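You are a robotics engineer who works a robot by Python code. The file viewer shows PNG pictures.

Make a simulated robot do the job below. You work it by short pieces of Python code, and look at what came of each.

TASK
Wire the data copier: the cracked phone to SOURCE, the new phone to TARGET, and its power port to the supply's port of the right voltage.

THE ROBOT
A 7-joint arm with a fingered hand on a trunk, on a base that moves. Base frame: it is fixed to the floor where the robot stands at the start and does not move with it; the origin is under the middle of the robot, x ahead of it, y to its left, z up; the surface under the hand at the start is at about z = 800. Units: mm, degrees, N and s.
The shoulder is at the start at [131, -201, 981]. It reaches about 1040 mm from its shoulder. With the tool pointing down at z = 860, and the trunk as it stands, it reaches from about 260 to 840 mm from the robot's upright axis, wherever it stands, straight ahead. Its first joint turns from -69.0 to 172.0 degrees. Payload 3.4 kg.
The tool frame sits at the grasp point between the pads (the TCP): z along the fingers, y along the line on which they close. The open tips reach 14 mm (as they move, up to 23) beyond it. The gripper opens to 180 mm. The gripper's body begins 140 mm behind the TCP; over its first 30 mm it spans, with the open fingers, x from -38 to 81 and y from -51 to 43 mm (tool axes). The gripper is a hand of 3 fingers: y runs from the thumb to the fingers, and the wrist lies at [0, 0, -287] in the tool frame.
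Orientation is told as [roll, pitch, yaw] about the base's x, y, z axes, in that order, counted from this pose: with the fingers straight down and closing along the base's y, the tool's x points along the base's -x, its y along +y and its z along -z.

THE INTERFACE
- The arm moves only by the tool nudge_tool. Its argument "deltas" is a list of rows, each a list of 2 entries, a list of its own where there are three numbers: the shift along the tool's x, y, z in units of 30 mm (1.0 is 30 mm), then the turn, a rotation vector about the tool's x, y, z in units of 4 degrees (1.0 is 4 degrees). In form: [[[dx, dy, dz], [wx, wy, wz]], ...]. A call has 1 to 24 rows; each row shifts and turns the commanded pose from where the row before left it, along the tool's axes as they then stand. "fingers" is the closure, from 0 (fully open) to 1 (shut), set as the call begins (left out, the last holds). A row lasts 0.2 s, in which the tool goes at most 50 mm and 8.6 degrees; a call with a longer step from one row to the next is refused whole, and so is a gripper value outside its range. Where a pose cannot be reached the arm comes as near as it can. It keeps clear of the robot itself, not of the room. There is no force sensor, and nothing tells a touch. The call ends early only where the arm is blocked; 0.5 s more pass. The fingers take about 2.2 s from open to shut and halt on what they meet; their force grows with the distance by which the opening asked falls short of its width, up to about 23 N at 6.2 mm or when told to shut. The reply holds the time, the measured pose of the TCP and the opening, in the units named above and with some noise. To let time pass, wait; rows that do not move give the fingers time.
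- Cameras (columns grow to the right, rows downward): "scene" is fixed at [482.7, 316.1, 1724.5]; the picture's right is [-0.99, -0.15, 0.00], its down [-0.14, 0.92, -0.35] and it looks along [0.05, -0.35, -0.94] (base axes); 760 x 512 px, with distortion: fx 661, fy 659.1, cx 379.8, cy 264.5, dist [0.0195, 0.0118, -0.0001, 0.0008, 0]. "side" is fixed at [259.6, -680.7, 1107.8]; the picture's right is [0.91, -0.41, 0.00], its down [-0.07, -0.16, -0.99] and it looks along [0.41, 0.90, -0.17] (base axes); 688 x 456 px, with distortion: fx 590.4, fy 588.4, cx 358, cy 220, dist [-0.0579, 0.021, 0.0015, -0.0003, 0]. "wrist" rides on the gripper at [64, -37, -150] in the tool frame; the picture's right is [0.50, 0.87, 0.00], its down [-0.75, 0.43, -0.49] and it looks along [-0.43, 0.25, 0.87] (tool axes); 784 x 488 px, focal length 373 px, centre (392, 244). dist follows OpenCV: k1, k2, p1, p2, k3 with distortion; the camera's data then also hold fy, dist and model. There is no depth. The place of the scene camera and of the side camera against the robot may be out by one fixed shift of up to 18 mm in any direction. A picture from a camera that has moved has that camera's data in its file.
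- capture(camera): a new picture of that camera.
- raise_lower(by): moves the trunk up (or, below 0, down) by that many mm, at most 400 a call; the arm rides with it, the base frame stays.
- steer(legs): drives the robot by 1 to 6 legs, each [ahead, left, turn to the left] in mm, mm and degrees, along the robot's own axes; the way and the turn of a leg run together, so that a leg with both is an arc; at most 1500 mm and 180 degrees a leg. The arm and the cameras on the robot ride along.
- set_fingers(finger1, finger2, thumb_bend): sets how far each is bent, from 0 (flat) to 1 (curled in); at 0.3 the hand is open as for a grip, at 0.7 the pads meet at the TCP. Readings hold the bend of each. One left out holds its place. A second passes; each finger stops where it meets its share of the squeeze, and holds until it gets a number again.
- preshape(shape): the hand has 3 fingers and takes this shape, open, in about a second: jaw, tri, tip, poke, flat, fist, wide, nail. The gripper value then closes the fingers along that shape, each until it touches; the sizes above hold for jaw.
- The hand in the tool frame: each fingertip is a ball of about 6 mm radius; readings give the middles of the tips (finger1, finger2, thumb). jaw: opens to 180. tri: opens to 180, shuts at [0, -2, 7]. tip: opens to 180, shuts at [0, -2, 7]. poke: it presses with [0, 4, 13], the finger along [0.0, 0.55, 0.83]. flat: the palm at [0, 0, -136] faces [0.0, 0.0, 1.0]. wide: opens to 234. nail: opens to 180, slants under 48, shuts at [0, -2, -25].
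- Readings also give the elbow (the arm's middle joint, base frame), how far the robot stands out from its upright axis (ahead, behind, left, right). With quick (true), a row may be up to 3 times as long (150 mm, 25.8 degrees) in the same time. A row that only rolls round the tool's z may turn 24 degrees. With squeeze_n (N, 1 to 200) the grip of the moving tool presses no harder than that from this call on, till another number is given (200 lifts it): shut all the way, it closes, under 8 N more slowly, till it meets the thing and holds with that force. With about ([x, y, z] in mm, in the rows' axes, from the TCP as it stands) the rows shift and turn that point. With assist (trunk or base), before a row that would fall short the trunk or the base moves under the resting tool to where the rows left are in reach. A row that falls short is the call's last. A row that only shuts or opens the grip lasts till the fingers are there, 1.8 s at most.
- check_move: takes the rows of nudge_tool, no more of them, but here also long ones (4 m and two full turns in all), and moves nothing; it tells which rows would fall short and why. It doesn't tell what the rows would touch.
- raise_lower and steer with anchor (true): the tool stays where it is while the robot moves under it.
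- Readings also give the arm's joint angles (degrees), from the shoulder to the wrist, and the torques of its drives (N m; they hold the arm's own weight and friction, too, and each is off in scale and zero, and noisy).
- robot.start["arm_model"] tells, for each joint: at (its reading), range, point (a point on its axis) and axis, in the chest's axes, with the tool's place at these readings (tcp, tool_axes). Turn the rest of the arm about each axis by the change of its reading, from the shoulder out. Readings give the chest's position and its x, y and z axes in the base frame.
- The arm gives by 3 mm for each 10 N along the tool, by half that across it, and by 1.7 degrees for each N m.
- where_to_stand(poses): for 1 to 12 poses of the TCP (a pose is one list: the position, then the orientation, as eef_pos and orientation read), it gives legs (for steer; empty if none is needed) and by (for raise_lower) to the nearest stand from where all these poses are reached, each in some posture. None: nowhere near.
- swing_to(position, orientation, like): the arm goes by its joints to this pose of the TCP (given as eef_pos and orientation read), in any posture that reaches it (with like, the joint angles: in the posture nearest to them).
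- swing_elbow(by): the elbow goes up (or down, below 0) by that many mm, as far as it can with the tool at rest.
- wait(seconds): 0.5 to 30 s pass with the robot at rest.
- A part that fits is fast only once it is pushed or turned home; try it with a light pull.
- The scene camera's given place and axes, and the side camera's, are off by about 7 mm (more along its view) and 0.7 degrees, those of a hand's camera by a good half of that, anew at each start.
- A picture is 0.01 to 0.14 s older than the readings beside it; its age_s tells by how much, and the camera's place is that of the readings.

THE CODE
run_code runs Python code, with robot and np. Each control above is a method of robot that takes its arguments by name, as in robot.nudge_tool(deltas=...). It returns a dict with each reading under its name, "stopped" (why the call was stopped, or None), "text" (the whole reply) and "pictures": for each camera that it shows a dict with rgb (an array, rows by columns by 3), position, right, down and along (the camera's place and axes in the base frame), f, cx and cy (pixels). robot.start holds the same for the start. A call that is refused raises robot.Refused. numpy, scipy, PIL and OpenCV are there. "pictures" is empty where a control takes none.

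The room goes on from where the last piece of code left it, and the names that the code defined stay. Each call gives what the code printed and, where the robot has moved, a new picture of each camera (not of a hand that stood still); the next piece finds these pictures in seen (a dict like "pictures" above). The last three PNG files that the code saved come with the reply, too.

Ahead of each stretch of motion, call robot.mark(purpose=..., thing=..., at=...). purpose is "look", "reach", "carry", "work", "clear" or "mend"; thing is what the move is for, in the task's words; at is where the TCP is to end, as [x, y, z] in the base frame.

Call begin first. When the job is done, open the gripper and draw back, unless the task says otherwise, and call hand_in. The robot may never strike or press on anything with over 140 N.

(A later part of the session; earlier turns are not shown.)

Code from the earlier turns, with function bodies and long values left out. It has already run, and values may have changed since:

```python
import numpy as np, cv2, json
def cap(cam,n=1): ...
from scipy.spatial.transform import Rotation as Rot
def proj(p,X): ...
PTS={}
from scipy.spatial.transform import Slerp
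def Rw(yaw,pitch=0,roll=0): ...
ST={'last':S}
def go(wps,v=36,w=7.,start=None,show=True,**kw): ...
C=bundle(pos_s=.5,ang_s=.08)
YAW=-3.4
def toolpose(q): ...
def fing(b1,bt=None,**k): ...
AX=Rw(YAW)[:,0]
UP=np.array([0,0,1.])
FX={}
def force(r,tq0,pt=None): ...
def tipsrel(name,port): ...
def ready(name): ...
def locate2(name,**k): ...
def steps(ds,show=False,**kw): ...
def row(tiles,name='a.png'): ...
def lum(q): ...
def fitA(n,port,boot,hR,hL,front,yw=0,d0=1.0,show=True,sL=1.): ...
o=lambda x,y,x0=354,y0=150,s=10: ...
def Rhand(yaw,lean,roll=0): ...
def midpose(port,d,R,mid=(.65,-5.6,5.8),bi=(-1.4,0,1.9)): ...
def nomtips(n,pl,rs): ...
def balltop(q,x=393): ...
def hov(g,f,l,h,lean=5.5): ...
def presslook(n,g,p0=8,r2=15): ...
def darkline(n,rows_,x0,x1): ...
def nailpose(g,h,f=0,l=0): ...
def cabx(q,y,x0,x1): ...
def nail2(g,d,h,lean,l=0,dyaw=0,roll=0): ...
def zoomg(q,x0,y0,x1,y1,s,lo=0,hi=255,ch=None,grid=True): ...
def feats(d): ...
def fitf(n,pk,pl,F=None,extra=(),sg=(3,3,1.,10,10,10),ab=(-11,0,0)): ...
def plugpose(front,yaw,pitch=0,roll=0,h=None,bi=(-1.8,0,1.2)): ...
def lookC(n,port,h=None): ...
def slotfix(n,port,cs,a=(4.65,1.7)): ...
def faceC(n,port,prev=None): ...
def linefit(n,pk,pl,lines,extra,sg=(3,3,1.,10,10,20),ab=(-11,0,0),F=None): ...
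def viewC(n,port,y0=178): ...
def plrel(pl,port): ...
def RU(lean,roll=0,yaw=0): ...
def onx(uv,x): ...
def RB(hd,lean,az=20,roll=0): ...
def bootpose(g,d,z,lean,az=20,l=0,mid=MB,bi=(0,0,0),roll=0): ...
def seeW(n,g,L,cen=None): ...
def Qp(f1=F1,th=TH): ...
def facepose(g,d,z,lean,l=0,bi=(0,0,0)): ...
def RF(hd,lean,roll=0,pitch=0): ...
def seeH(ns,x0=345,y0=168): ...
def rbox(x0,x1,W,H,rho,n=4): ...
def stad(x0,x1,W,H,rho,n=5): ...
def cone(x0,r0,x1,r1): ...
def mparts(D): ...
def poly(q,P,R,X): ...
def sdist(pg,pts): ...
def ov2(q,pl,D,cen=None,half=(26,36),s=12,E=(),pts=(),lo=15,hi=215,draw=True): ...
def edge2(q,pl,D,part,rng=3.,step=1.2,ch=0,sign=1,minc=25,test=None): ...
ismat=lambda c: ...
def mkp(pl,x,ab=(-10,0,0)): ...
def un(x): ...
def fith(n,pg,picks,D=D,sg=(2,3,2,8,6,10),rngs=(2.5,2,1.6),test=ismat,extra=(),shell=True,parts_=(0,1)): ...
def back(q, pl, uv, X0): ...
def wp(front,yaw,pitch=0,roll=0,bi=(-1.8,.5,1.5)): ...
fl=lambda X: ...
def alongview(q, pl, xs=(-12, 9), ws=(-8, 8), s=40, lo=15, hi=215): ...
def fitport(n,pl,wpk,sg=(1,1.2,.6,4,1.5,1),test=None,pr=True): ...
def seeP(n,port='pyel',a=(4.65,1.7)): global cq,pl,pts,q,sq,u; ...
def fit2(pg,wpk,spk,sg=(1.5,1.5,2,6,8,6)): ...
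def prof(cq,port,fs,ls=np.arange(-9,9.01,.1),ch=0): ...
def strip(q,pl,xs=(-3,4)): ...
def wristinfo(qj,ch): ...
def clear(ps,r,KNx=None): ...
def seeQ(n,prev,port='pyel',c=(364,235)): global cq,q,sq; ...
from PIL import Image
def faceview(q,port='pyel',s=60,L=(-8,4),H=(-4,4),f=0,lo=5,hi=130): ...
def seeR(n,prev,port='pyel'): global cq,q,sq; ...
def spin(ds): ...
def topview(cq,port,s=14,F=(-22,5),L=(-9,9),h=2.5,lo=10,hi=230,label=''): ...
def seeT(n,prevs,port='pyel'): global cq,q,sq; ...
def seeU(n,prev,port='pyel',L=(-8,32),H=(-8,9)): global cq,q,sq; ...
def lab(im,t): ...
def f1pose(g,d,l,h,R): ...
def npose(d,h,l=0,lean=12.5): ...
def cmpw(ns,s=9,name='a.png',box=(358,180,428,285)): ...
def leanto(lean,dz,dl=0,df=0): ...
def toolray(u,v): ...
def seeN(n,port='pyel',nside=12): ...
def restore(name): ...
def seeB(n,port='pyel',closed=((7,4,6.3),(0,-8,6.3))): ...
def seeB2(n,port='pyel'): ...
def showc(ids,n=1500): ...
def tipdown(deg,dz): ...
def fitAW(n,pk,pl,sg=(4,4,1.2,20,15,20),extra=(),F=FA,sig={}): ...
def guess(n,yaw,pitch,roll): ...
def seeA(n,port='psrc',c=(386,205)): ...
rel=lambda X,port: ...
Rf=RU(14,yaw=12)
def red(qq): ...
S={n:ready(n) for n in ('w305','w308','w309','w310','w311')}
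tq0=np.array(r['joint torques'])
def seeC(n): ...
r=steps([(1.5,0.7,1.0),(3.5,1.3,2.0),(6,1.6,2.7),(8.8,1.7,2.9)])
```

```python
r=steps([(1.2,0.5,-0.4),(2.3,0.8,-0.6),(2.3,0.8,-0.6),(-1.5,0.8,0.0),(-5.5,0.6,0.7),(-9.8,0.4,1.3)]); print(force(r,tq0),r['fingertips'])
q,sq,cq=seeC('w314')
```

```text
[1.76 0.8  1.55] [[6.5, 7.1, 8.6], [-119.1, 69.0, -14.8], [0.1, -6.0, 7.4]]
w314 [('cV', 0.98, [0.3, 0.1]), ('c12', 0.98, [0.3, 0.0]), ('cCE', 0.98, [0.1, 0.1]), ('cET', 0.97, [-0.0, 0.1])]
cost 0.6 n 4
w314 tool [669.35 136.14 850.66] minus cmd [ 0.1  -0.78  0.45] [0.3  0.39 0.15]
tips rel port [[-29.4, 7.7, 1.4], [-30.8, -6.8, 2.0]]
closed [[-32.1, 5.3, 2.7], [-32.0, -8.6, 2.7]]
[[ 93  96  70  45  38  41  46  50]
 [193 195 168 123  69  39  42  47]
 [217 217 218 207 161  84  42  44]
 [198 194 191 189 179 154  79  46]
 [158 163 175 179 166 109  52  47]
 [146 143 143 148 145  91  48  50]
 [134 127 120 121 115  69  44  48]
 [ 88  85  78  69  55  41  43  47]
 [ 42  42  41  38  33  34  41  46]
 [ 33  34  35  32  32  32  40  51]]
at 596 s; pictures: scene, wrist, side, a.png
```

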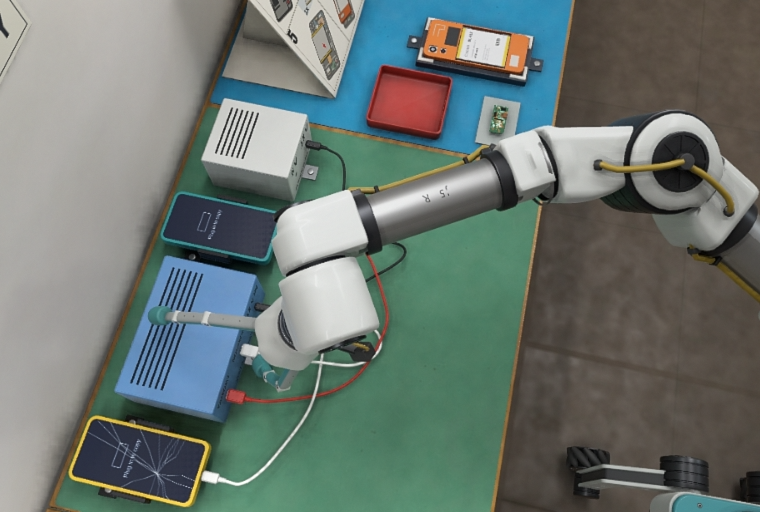

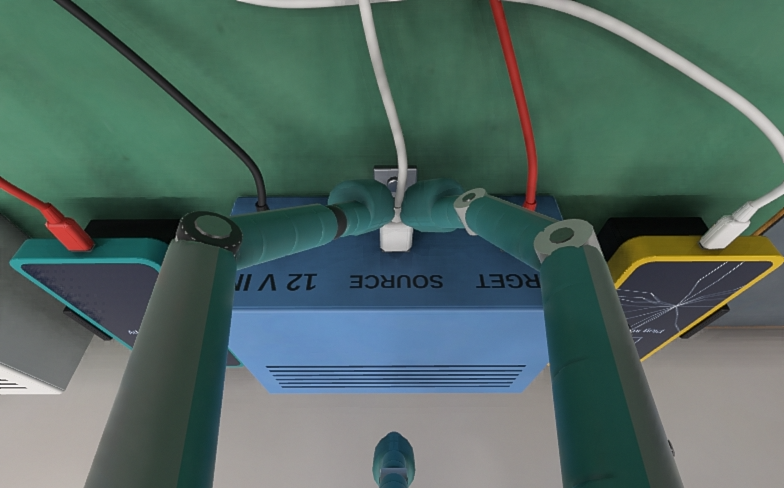

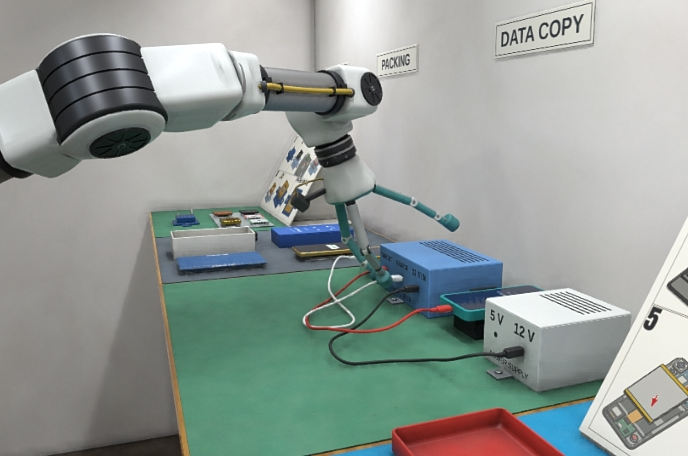

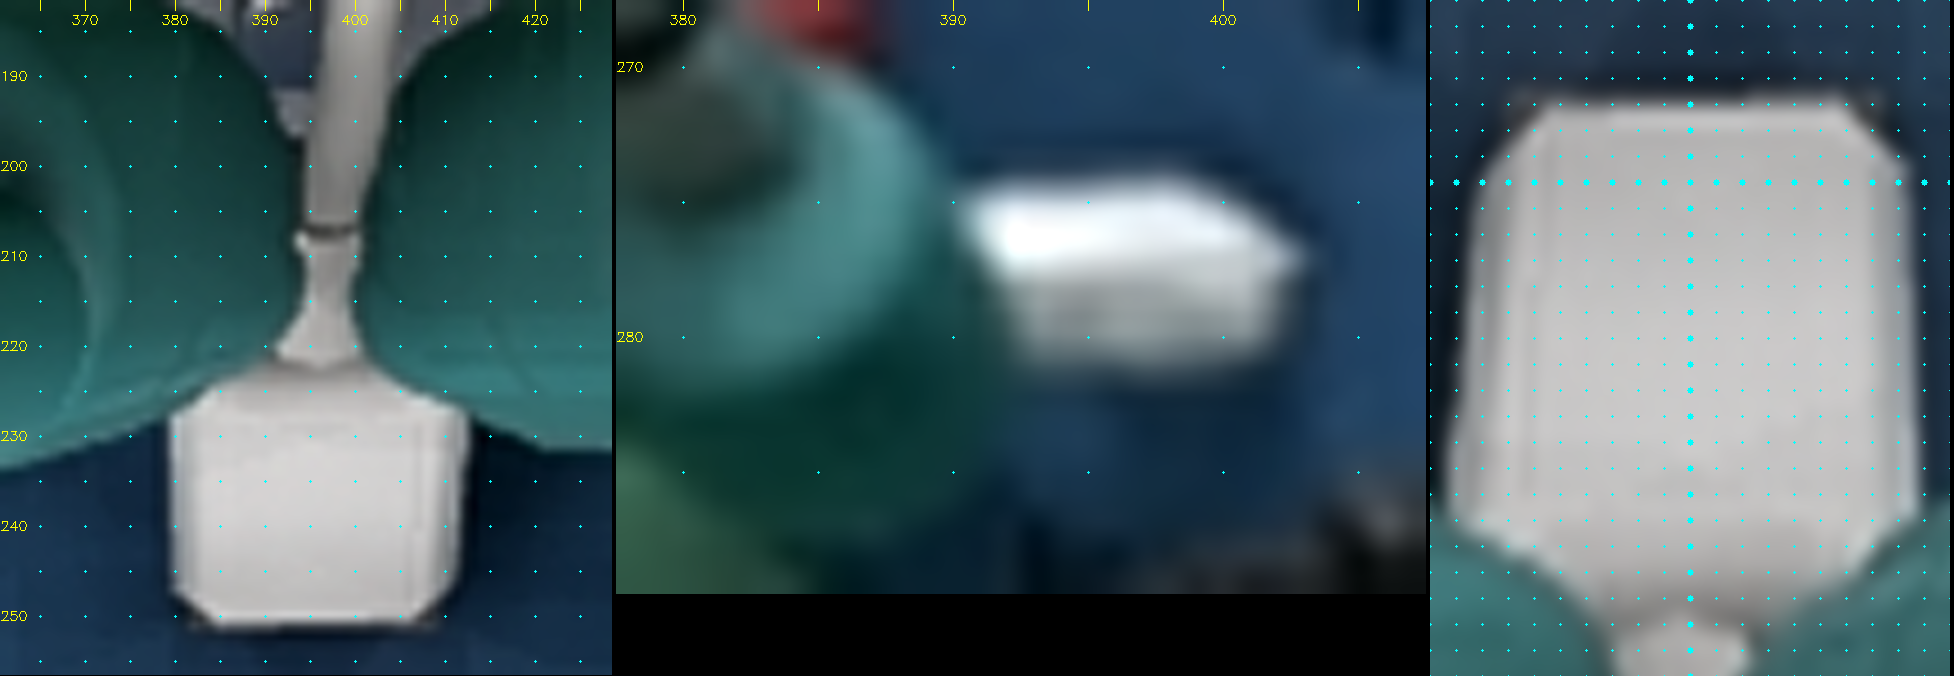

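```python
robot.mark(purpose='clear',thing='big plug of the white cable in SOURCE',at=(ST['cmd'][0]-AX*24+UP*62).round(0).tolist())
r=fing(0.625,0.625); print(force(r,tq0))
q,sq,cq=seeC('w315')
row([topview(cq,'psrc',s=16,F=(-34,5),L=(-14,14)),topview(cq,'ptgt',s=16,F=(-34,5),L=(-14,14)),faceview(q,'ptgt',s=24,L=(-10,10),H=(-19,7),lo=0,hi=255)],'b.png')
```

```text
bend [0.62, 0.0, 0.62] tips [[21.1, 13.0, 7.8], [-0.3, -24.0, 7.5]] centres 42.74 tq [25.98, -1.66, 7.87, -4.55, 0.49, -0.17, -0.04] None
[-0.07  0.11 -0.62]
w315 [('cV', 0.98, [-0.0, -1.0]), ('c12', 0.98, [-0.0, -1.1]), ('cCE', 0.98, [-0.1, -0.9]), ('cET', 0.97, [0.0, -0.7]), ('cAR', 0.95, [0.0, -0.6])]
cost 2.0 n 5
w315 tool [669.34 137.18 852.18] minus cmd [0.09 0.26 1.97] [0.38 0.17 0.12]
tips rel port [[-38.7, 21.2, -0.0], [-38.7, -21.6, -0.0]]
closed [[-32.2, 6.3, 4.2], [-32.1, -7.6, 4.2]]
[[102 107  73  47  41  43  48  52]
 [204 208 168 124  70  40  44  50]
 [224 222 217 209 162  87  43  45]
 [203 197 194 193 184 158  82  47]
 [154 151 160 177 172 114  54  48]
 [138 136 140 142 143  89  47  50]
 [128 125 122 116 114  68  44  48]
 [ 83  82  77  68  54  40  41  46]
 [ 42  42  42  39  34  33  44  50]
 [ 35  36  38  36  33  34  43  52]]
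at 597 s; pictures: scene, wrist, side, a.png, b.png
```

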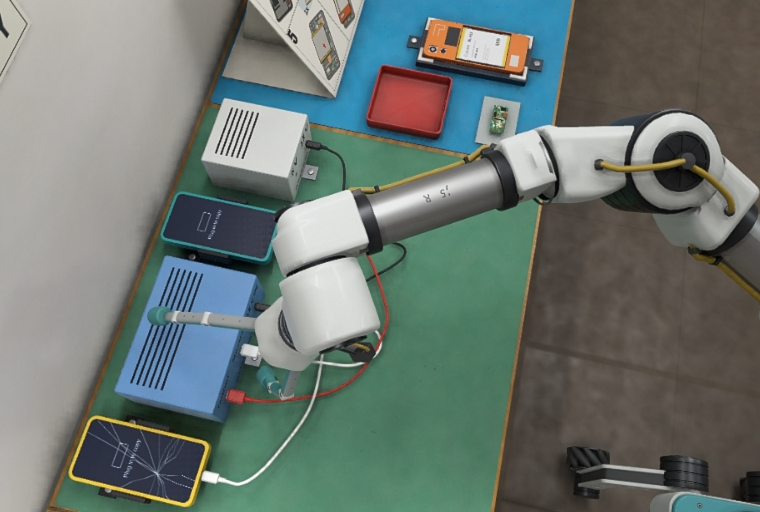

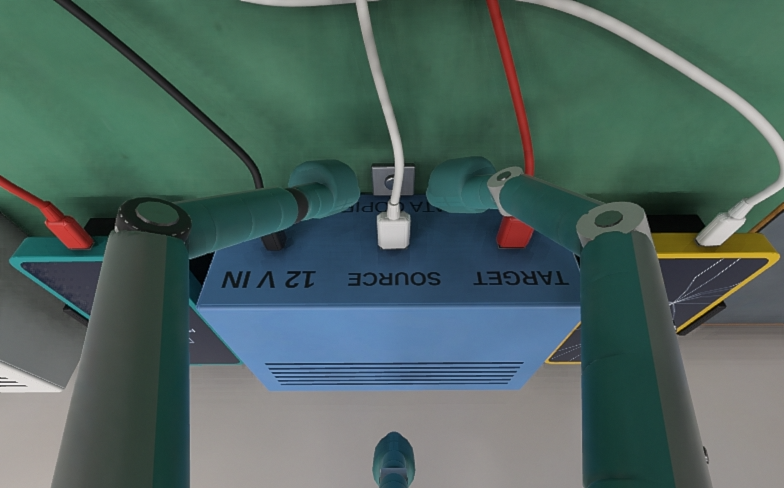

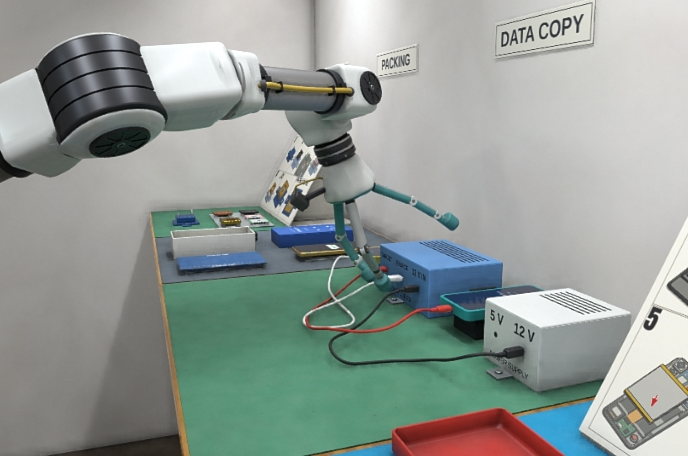

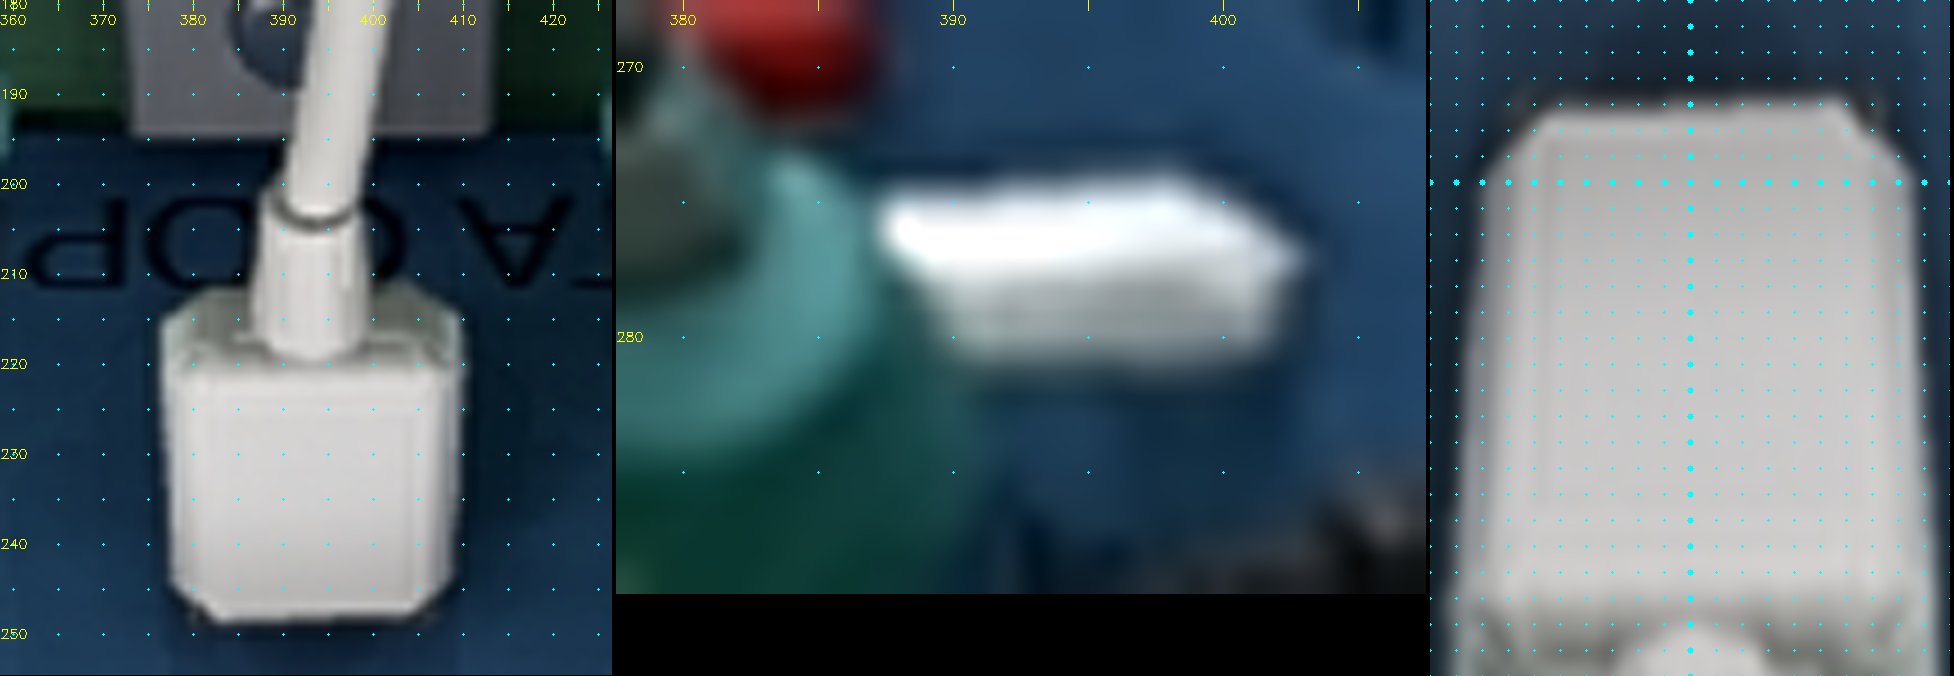

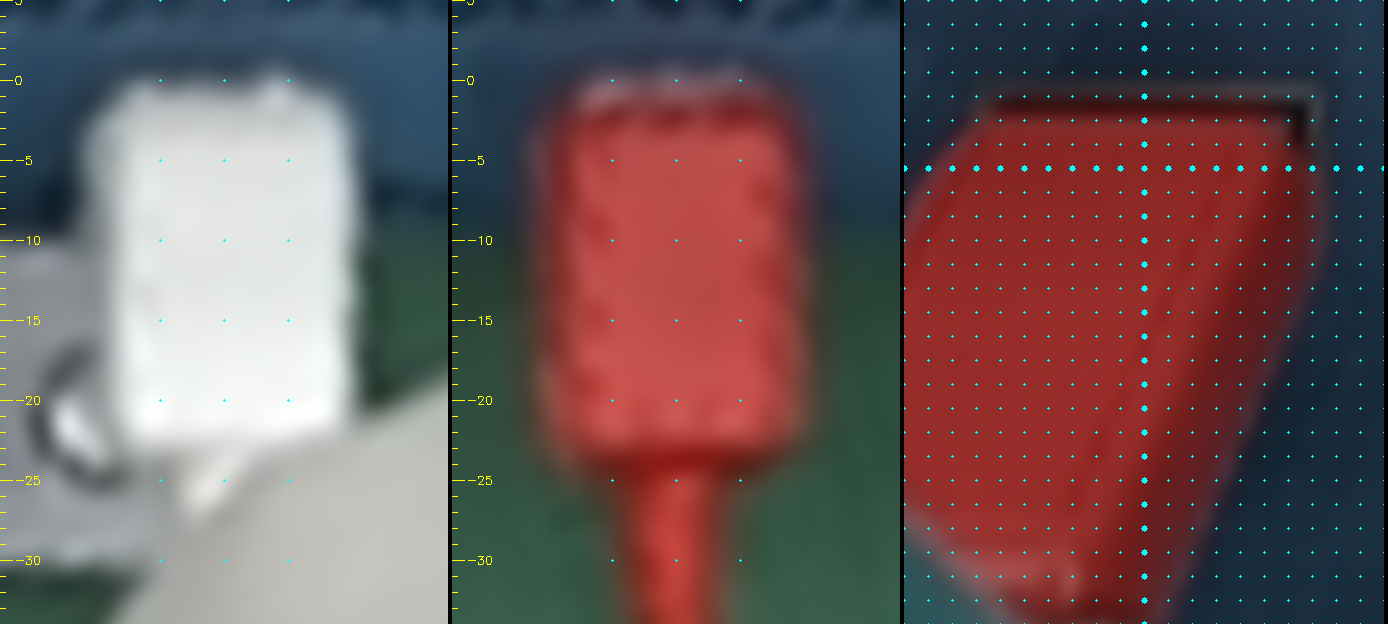

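```python
P,R=ST['cmd']
wl=[(P-AX*5+UP*22,R),(P-AX*24+UP*66,R)]
robot.mark(purpose='clear',thing='big plug of the white cable in SOURCE',at=[480,140,975])
r=go(wl,v=22,w=5,show=False)
wb=[(P-AX*90+UP*108,Slerp([0,1],Rot.from_matrix([R,Rf]))(.45).as_matrix()),(np.array([480,140,975.]),Rf)]
r=go(wb,v=22,w=3,fingers=0.0)
C['w316']=cap('wrist',2); sq,cq=ready('w316')
ims=[topview(cq,p,s=12,F=(-40,6),L=(-13,13),label=p) for p in ('p12','pin','pteal','ptgt','pyel','psrc')]
row(ims,'a.png')
Image.fromarray(cv2.resize(sq['rgb'][215:400,270:660],None,fx=5,fy=5,interpolation=cv2.INTER_CUBIC)).save('b.png')
Image.fromarray(cv2.resize(cq['rgb'][80:512,50:450],None,fx=3,fy=3,interpolation=cv2.INTER_CUBIC)).save('c.png')
```

```text
rows 6 err [1.71 0.66 2.89] [0.52 0.22 0.1 ]
rows 11 err [-1.4  1.2  1.7] [ 0.3  -0.02 -0.08]
{'stopped': None, 'clock': 601.5, 'eef_pos': [478.6, 141.2, 976.7], 'orientation': [7.4, -12.0, -22.3], 'bend': [0.3, 0.3, 0.29], 'fingertips': [[82.5, 49.3, 8.3], [-82.9, 47.9, 6.8], [-0.6, -96.1, 6.4]], 'joint angles': [158.3, 38.0, -112.0, 84.3, -64.8, 89.0, 153.6], 'joint torques': [20.15, -5.17, 8.05, -5.59, 0.62, 0.0, -0.1], 'elbow': [174.4, -132.1, 1185.6]}
at 602 s; pictures: scene, wrist, side, a.png, b.png, c.png
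```

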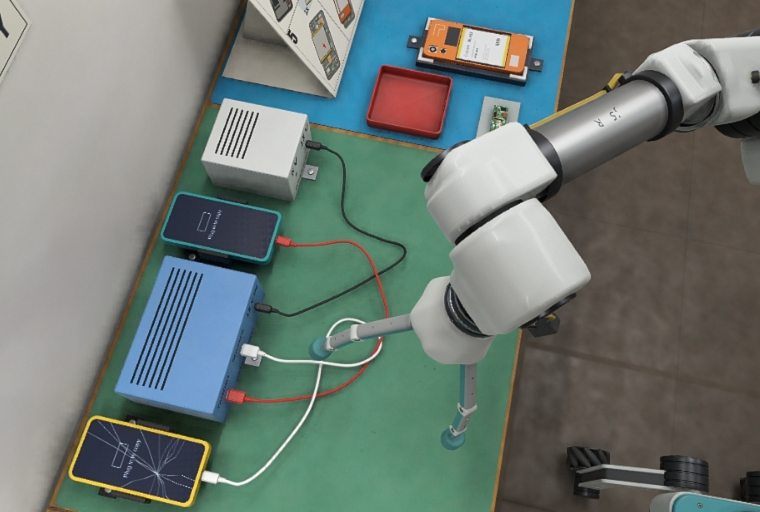

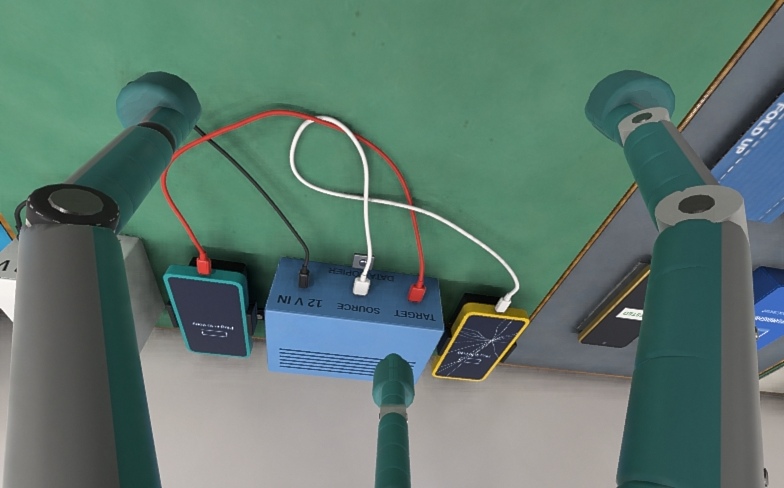

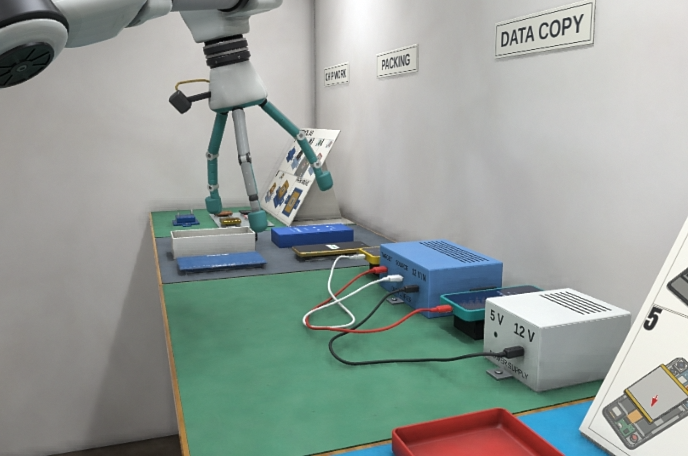

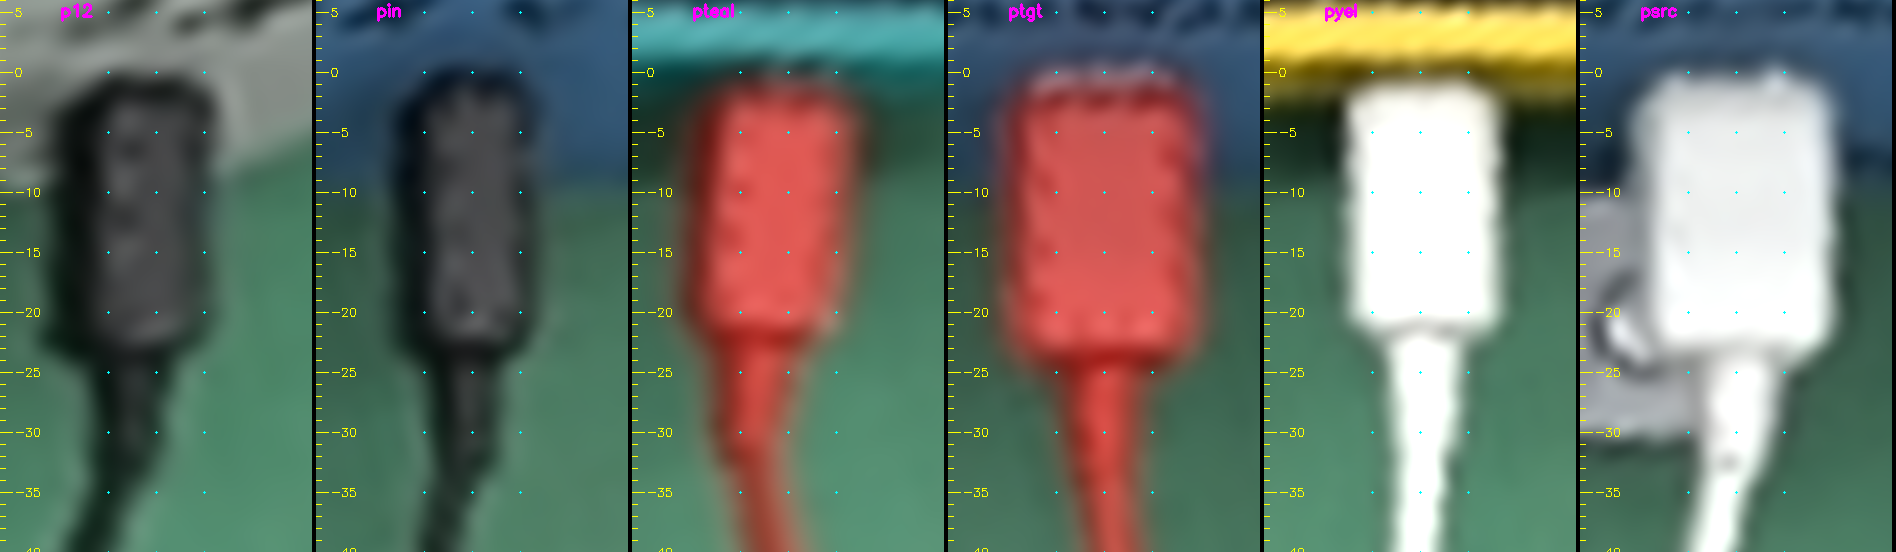

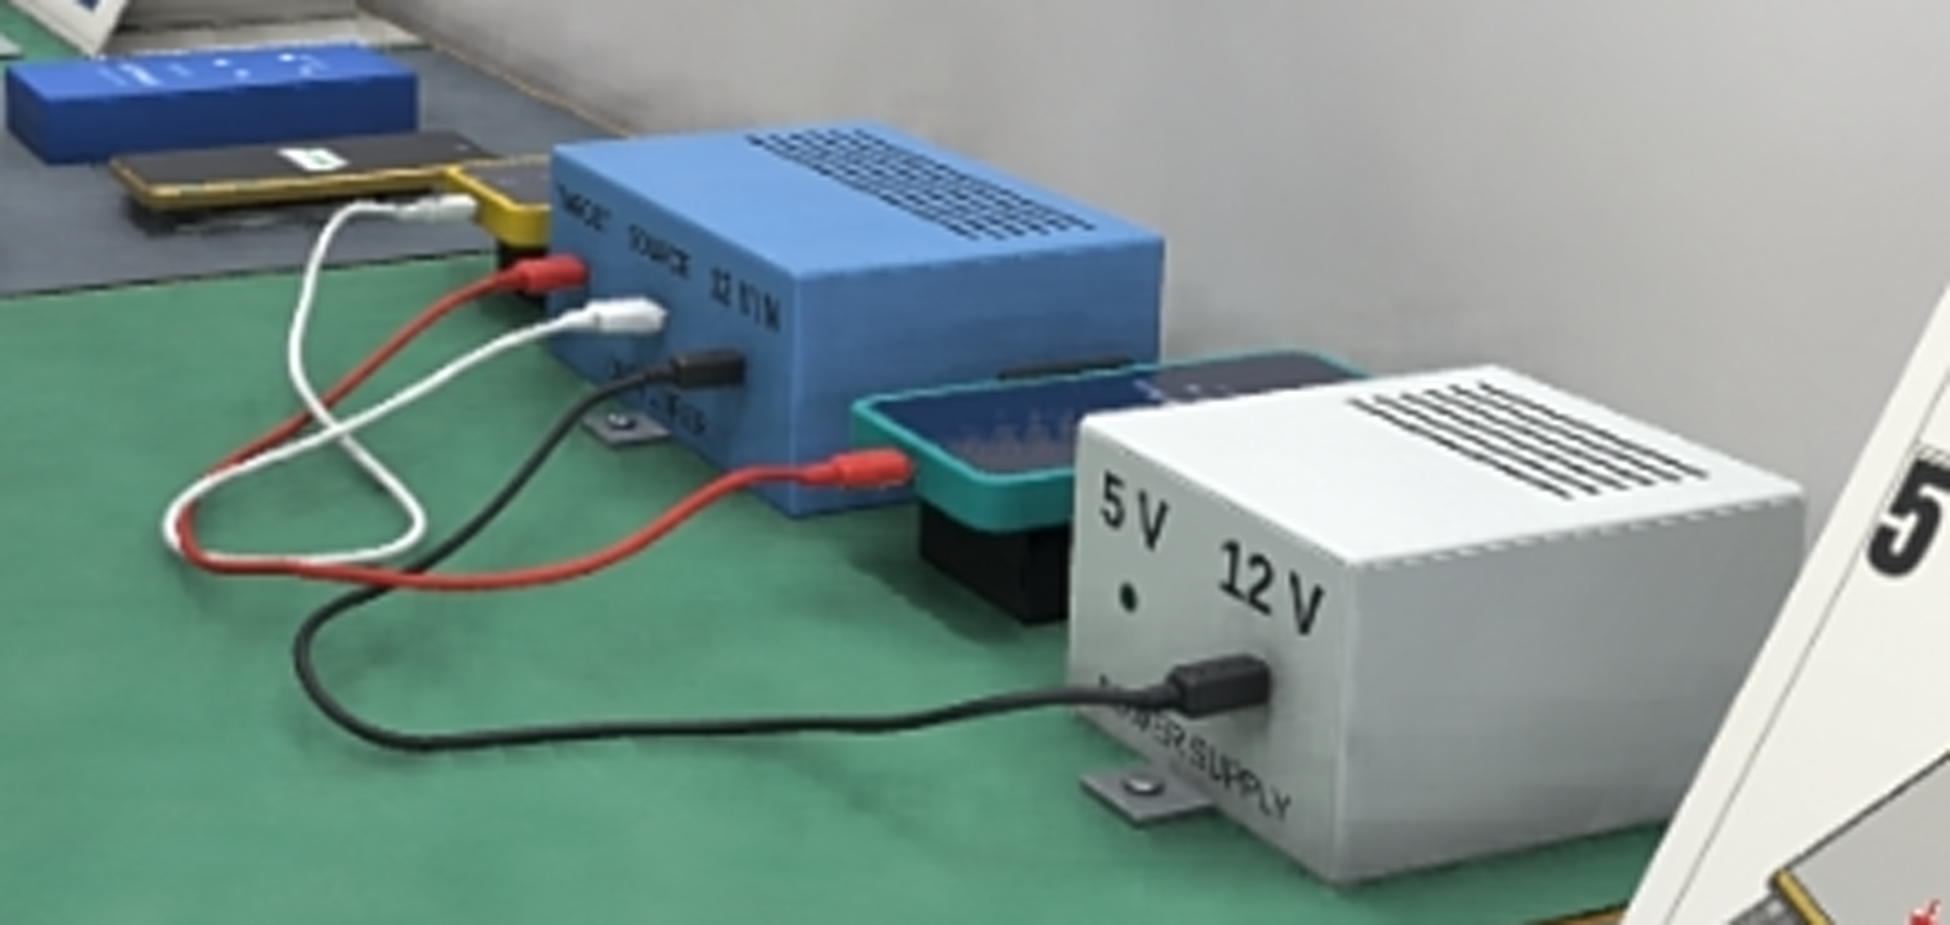

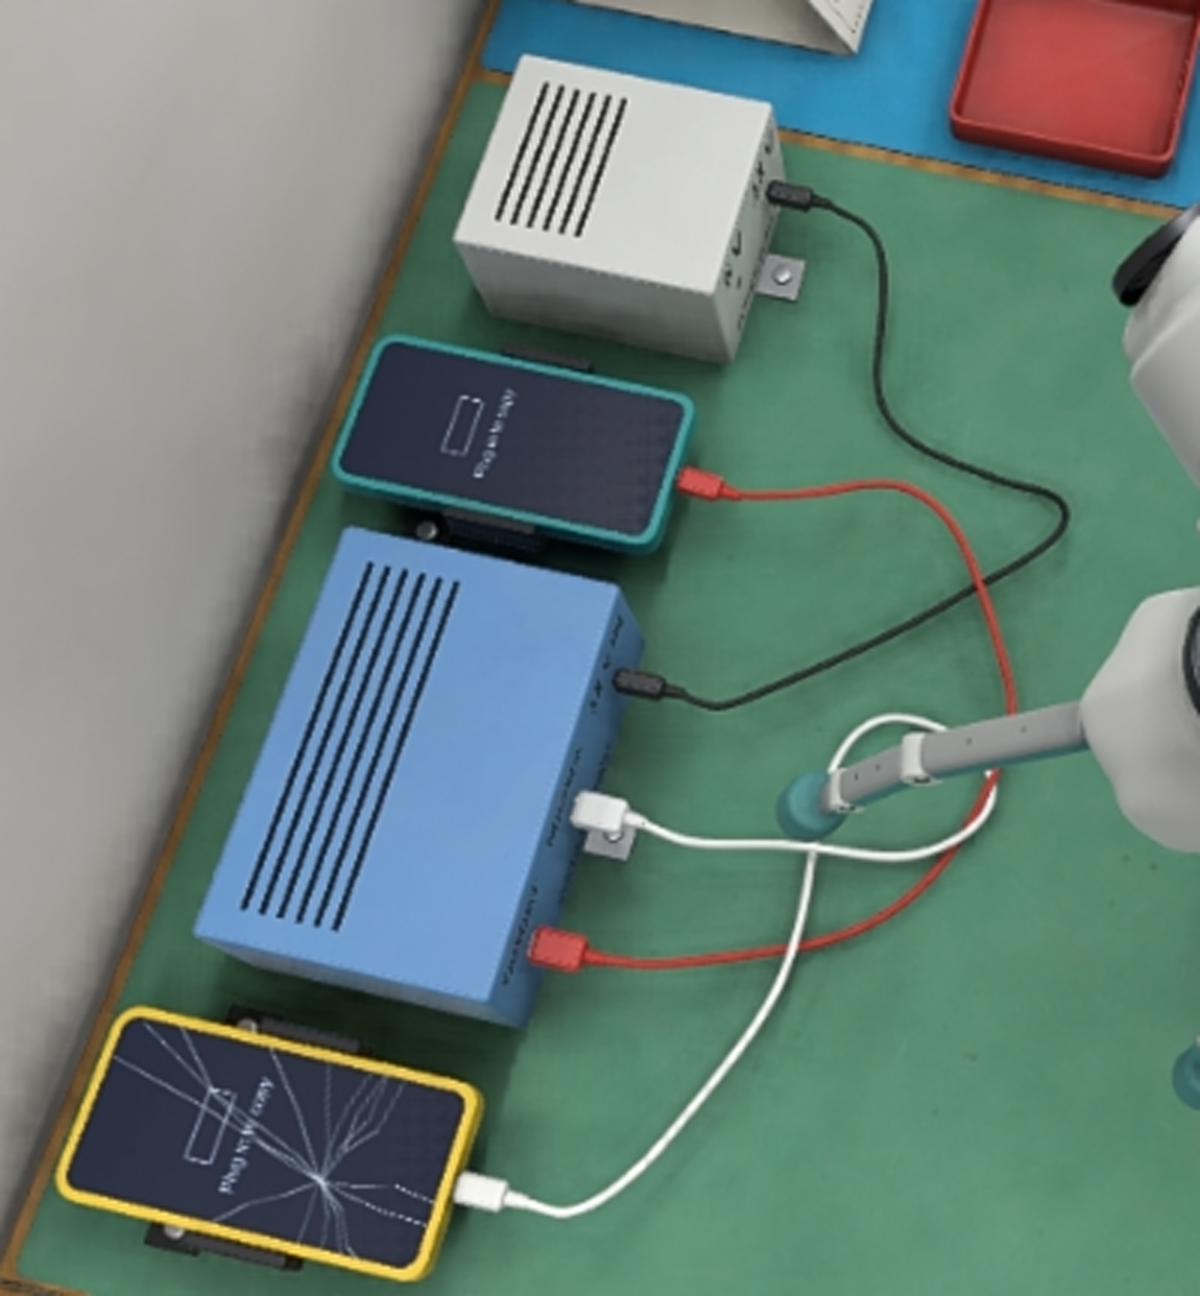

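```python
s0=robot.start['pictures']
def dif(a,b):
    a=a.astype(float); b=b.astype(float); a*=np.median(b/(a+1)); d=np.abs(cv2.GaussianBlur(a,(0,0),.8)-cv2.GaussianBlur(b,(0,0),.8)).max(2)
    g=np.repeat((b.mean(2)*.45)[...,None],3,2); g[...,0]+=np.clip((d-14)*6,0,200); return np.clip(g,0,255).astype(np.uint8)
A=dif(s0['scene']['rgb'],cq['rgb']); B=dif(s0['side']['rgb'],sq['rgb'])
row([A,B],'a.png')
row([np.ascontiguousarray(s0['scene']['rgb']),np.ascontiguousarray(s0['side']['rgb'])],'b.png')
ns=[k[0] for k in FX if k[1]=='scene']; print(ns[:3],len(ns))
old=ready('w114')[1]; old2=ready('w291')[1]
row([topview(c_,p,s=9,F=(-32,5),L=(-10,10),label=p+t) for p,o_ in (('p12',old),('pin',old),('ptgt',old2),('pteal',old2),('pyel',old2)) for c_,t in ((o_,' then'),(cq,' now'))],'c.png')
```

```text
['w6', 'w7', 'w8'] 302
at 602 s; pictures: a.png, b.png, c.png
```

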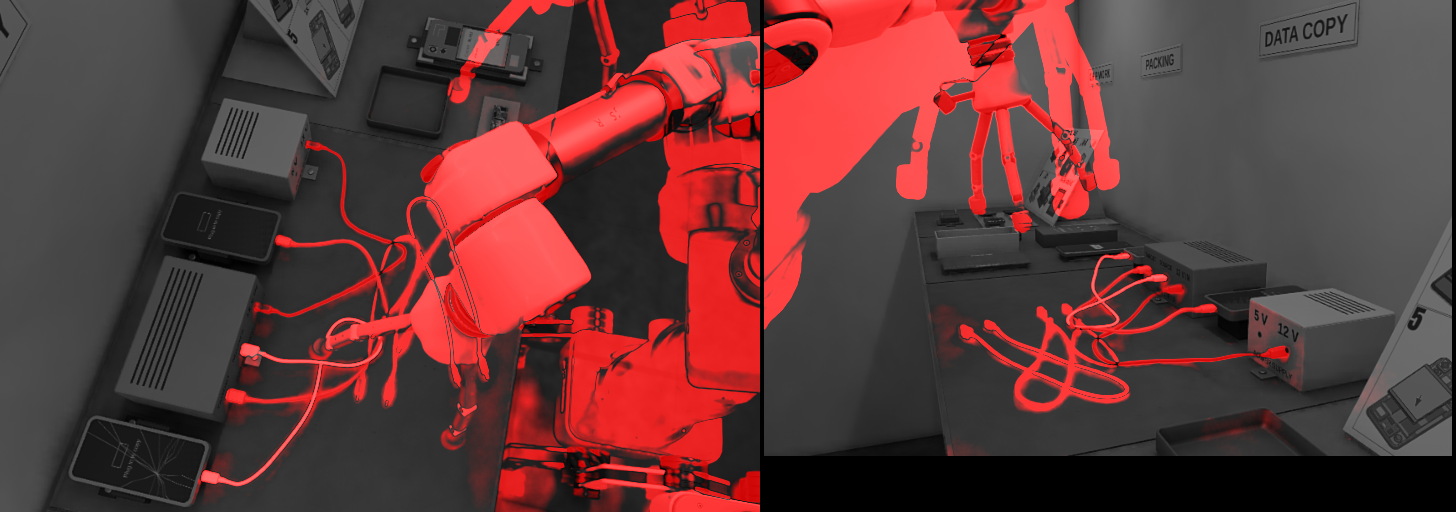

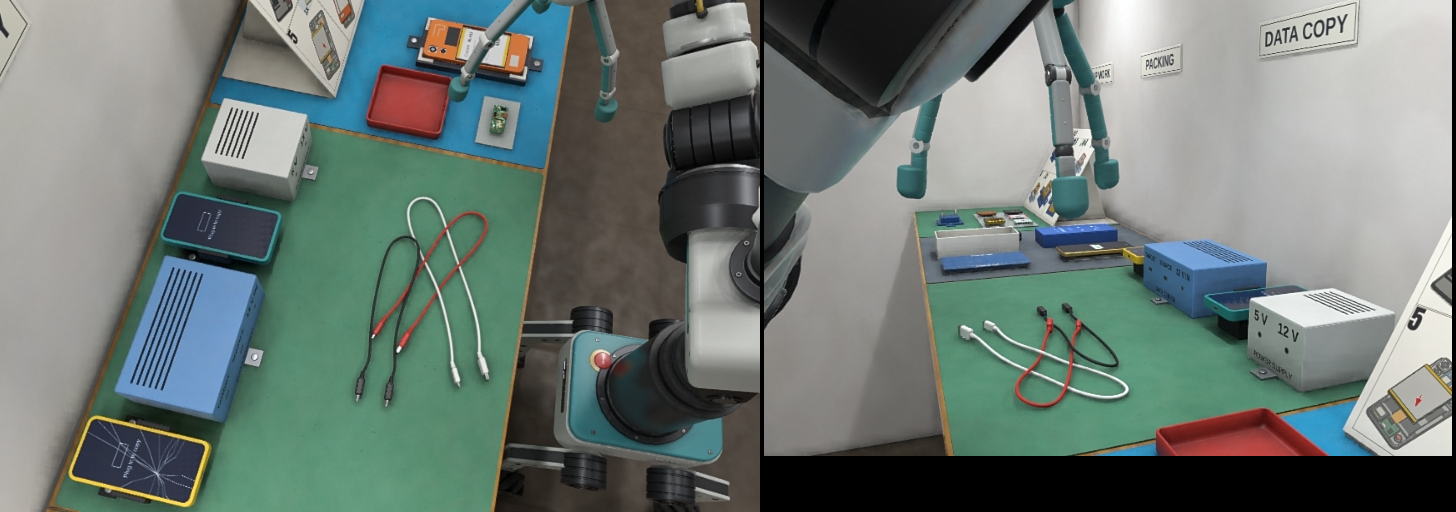

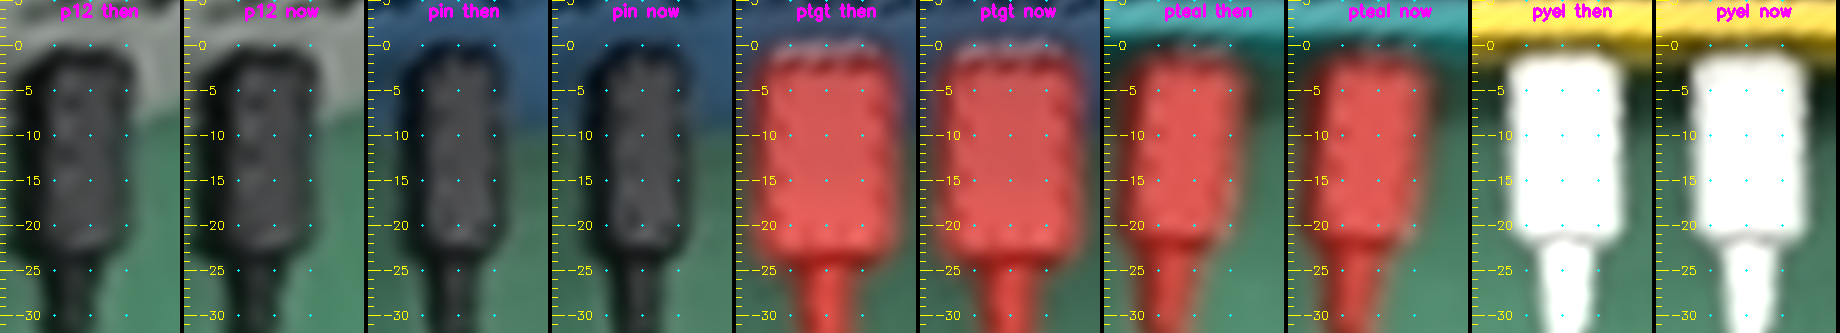

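Request:
hand_in()

```text
Handed in.
```

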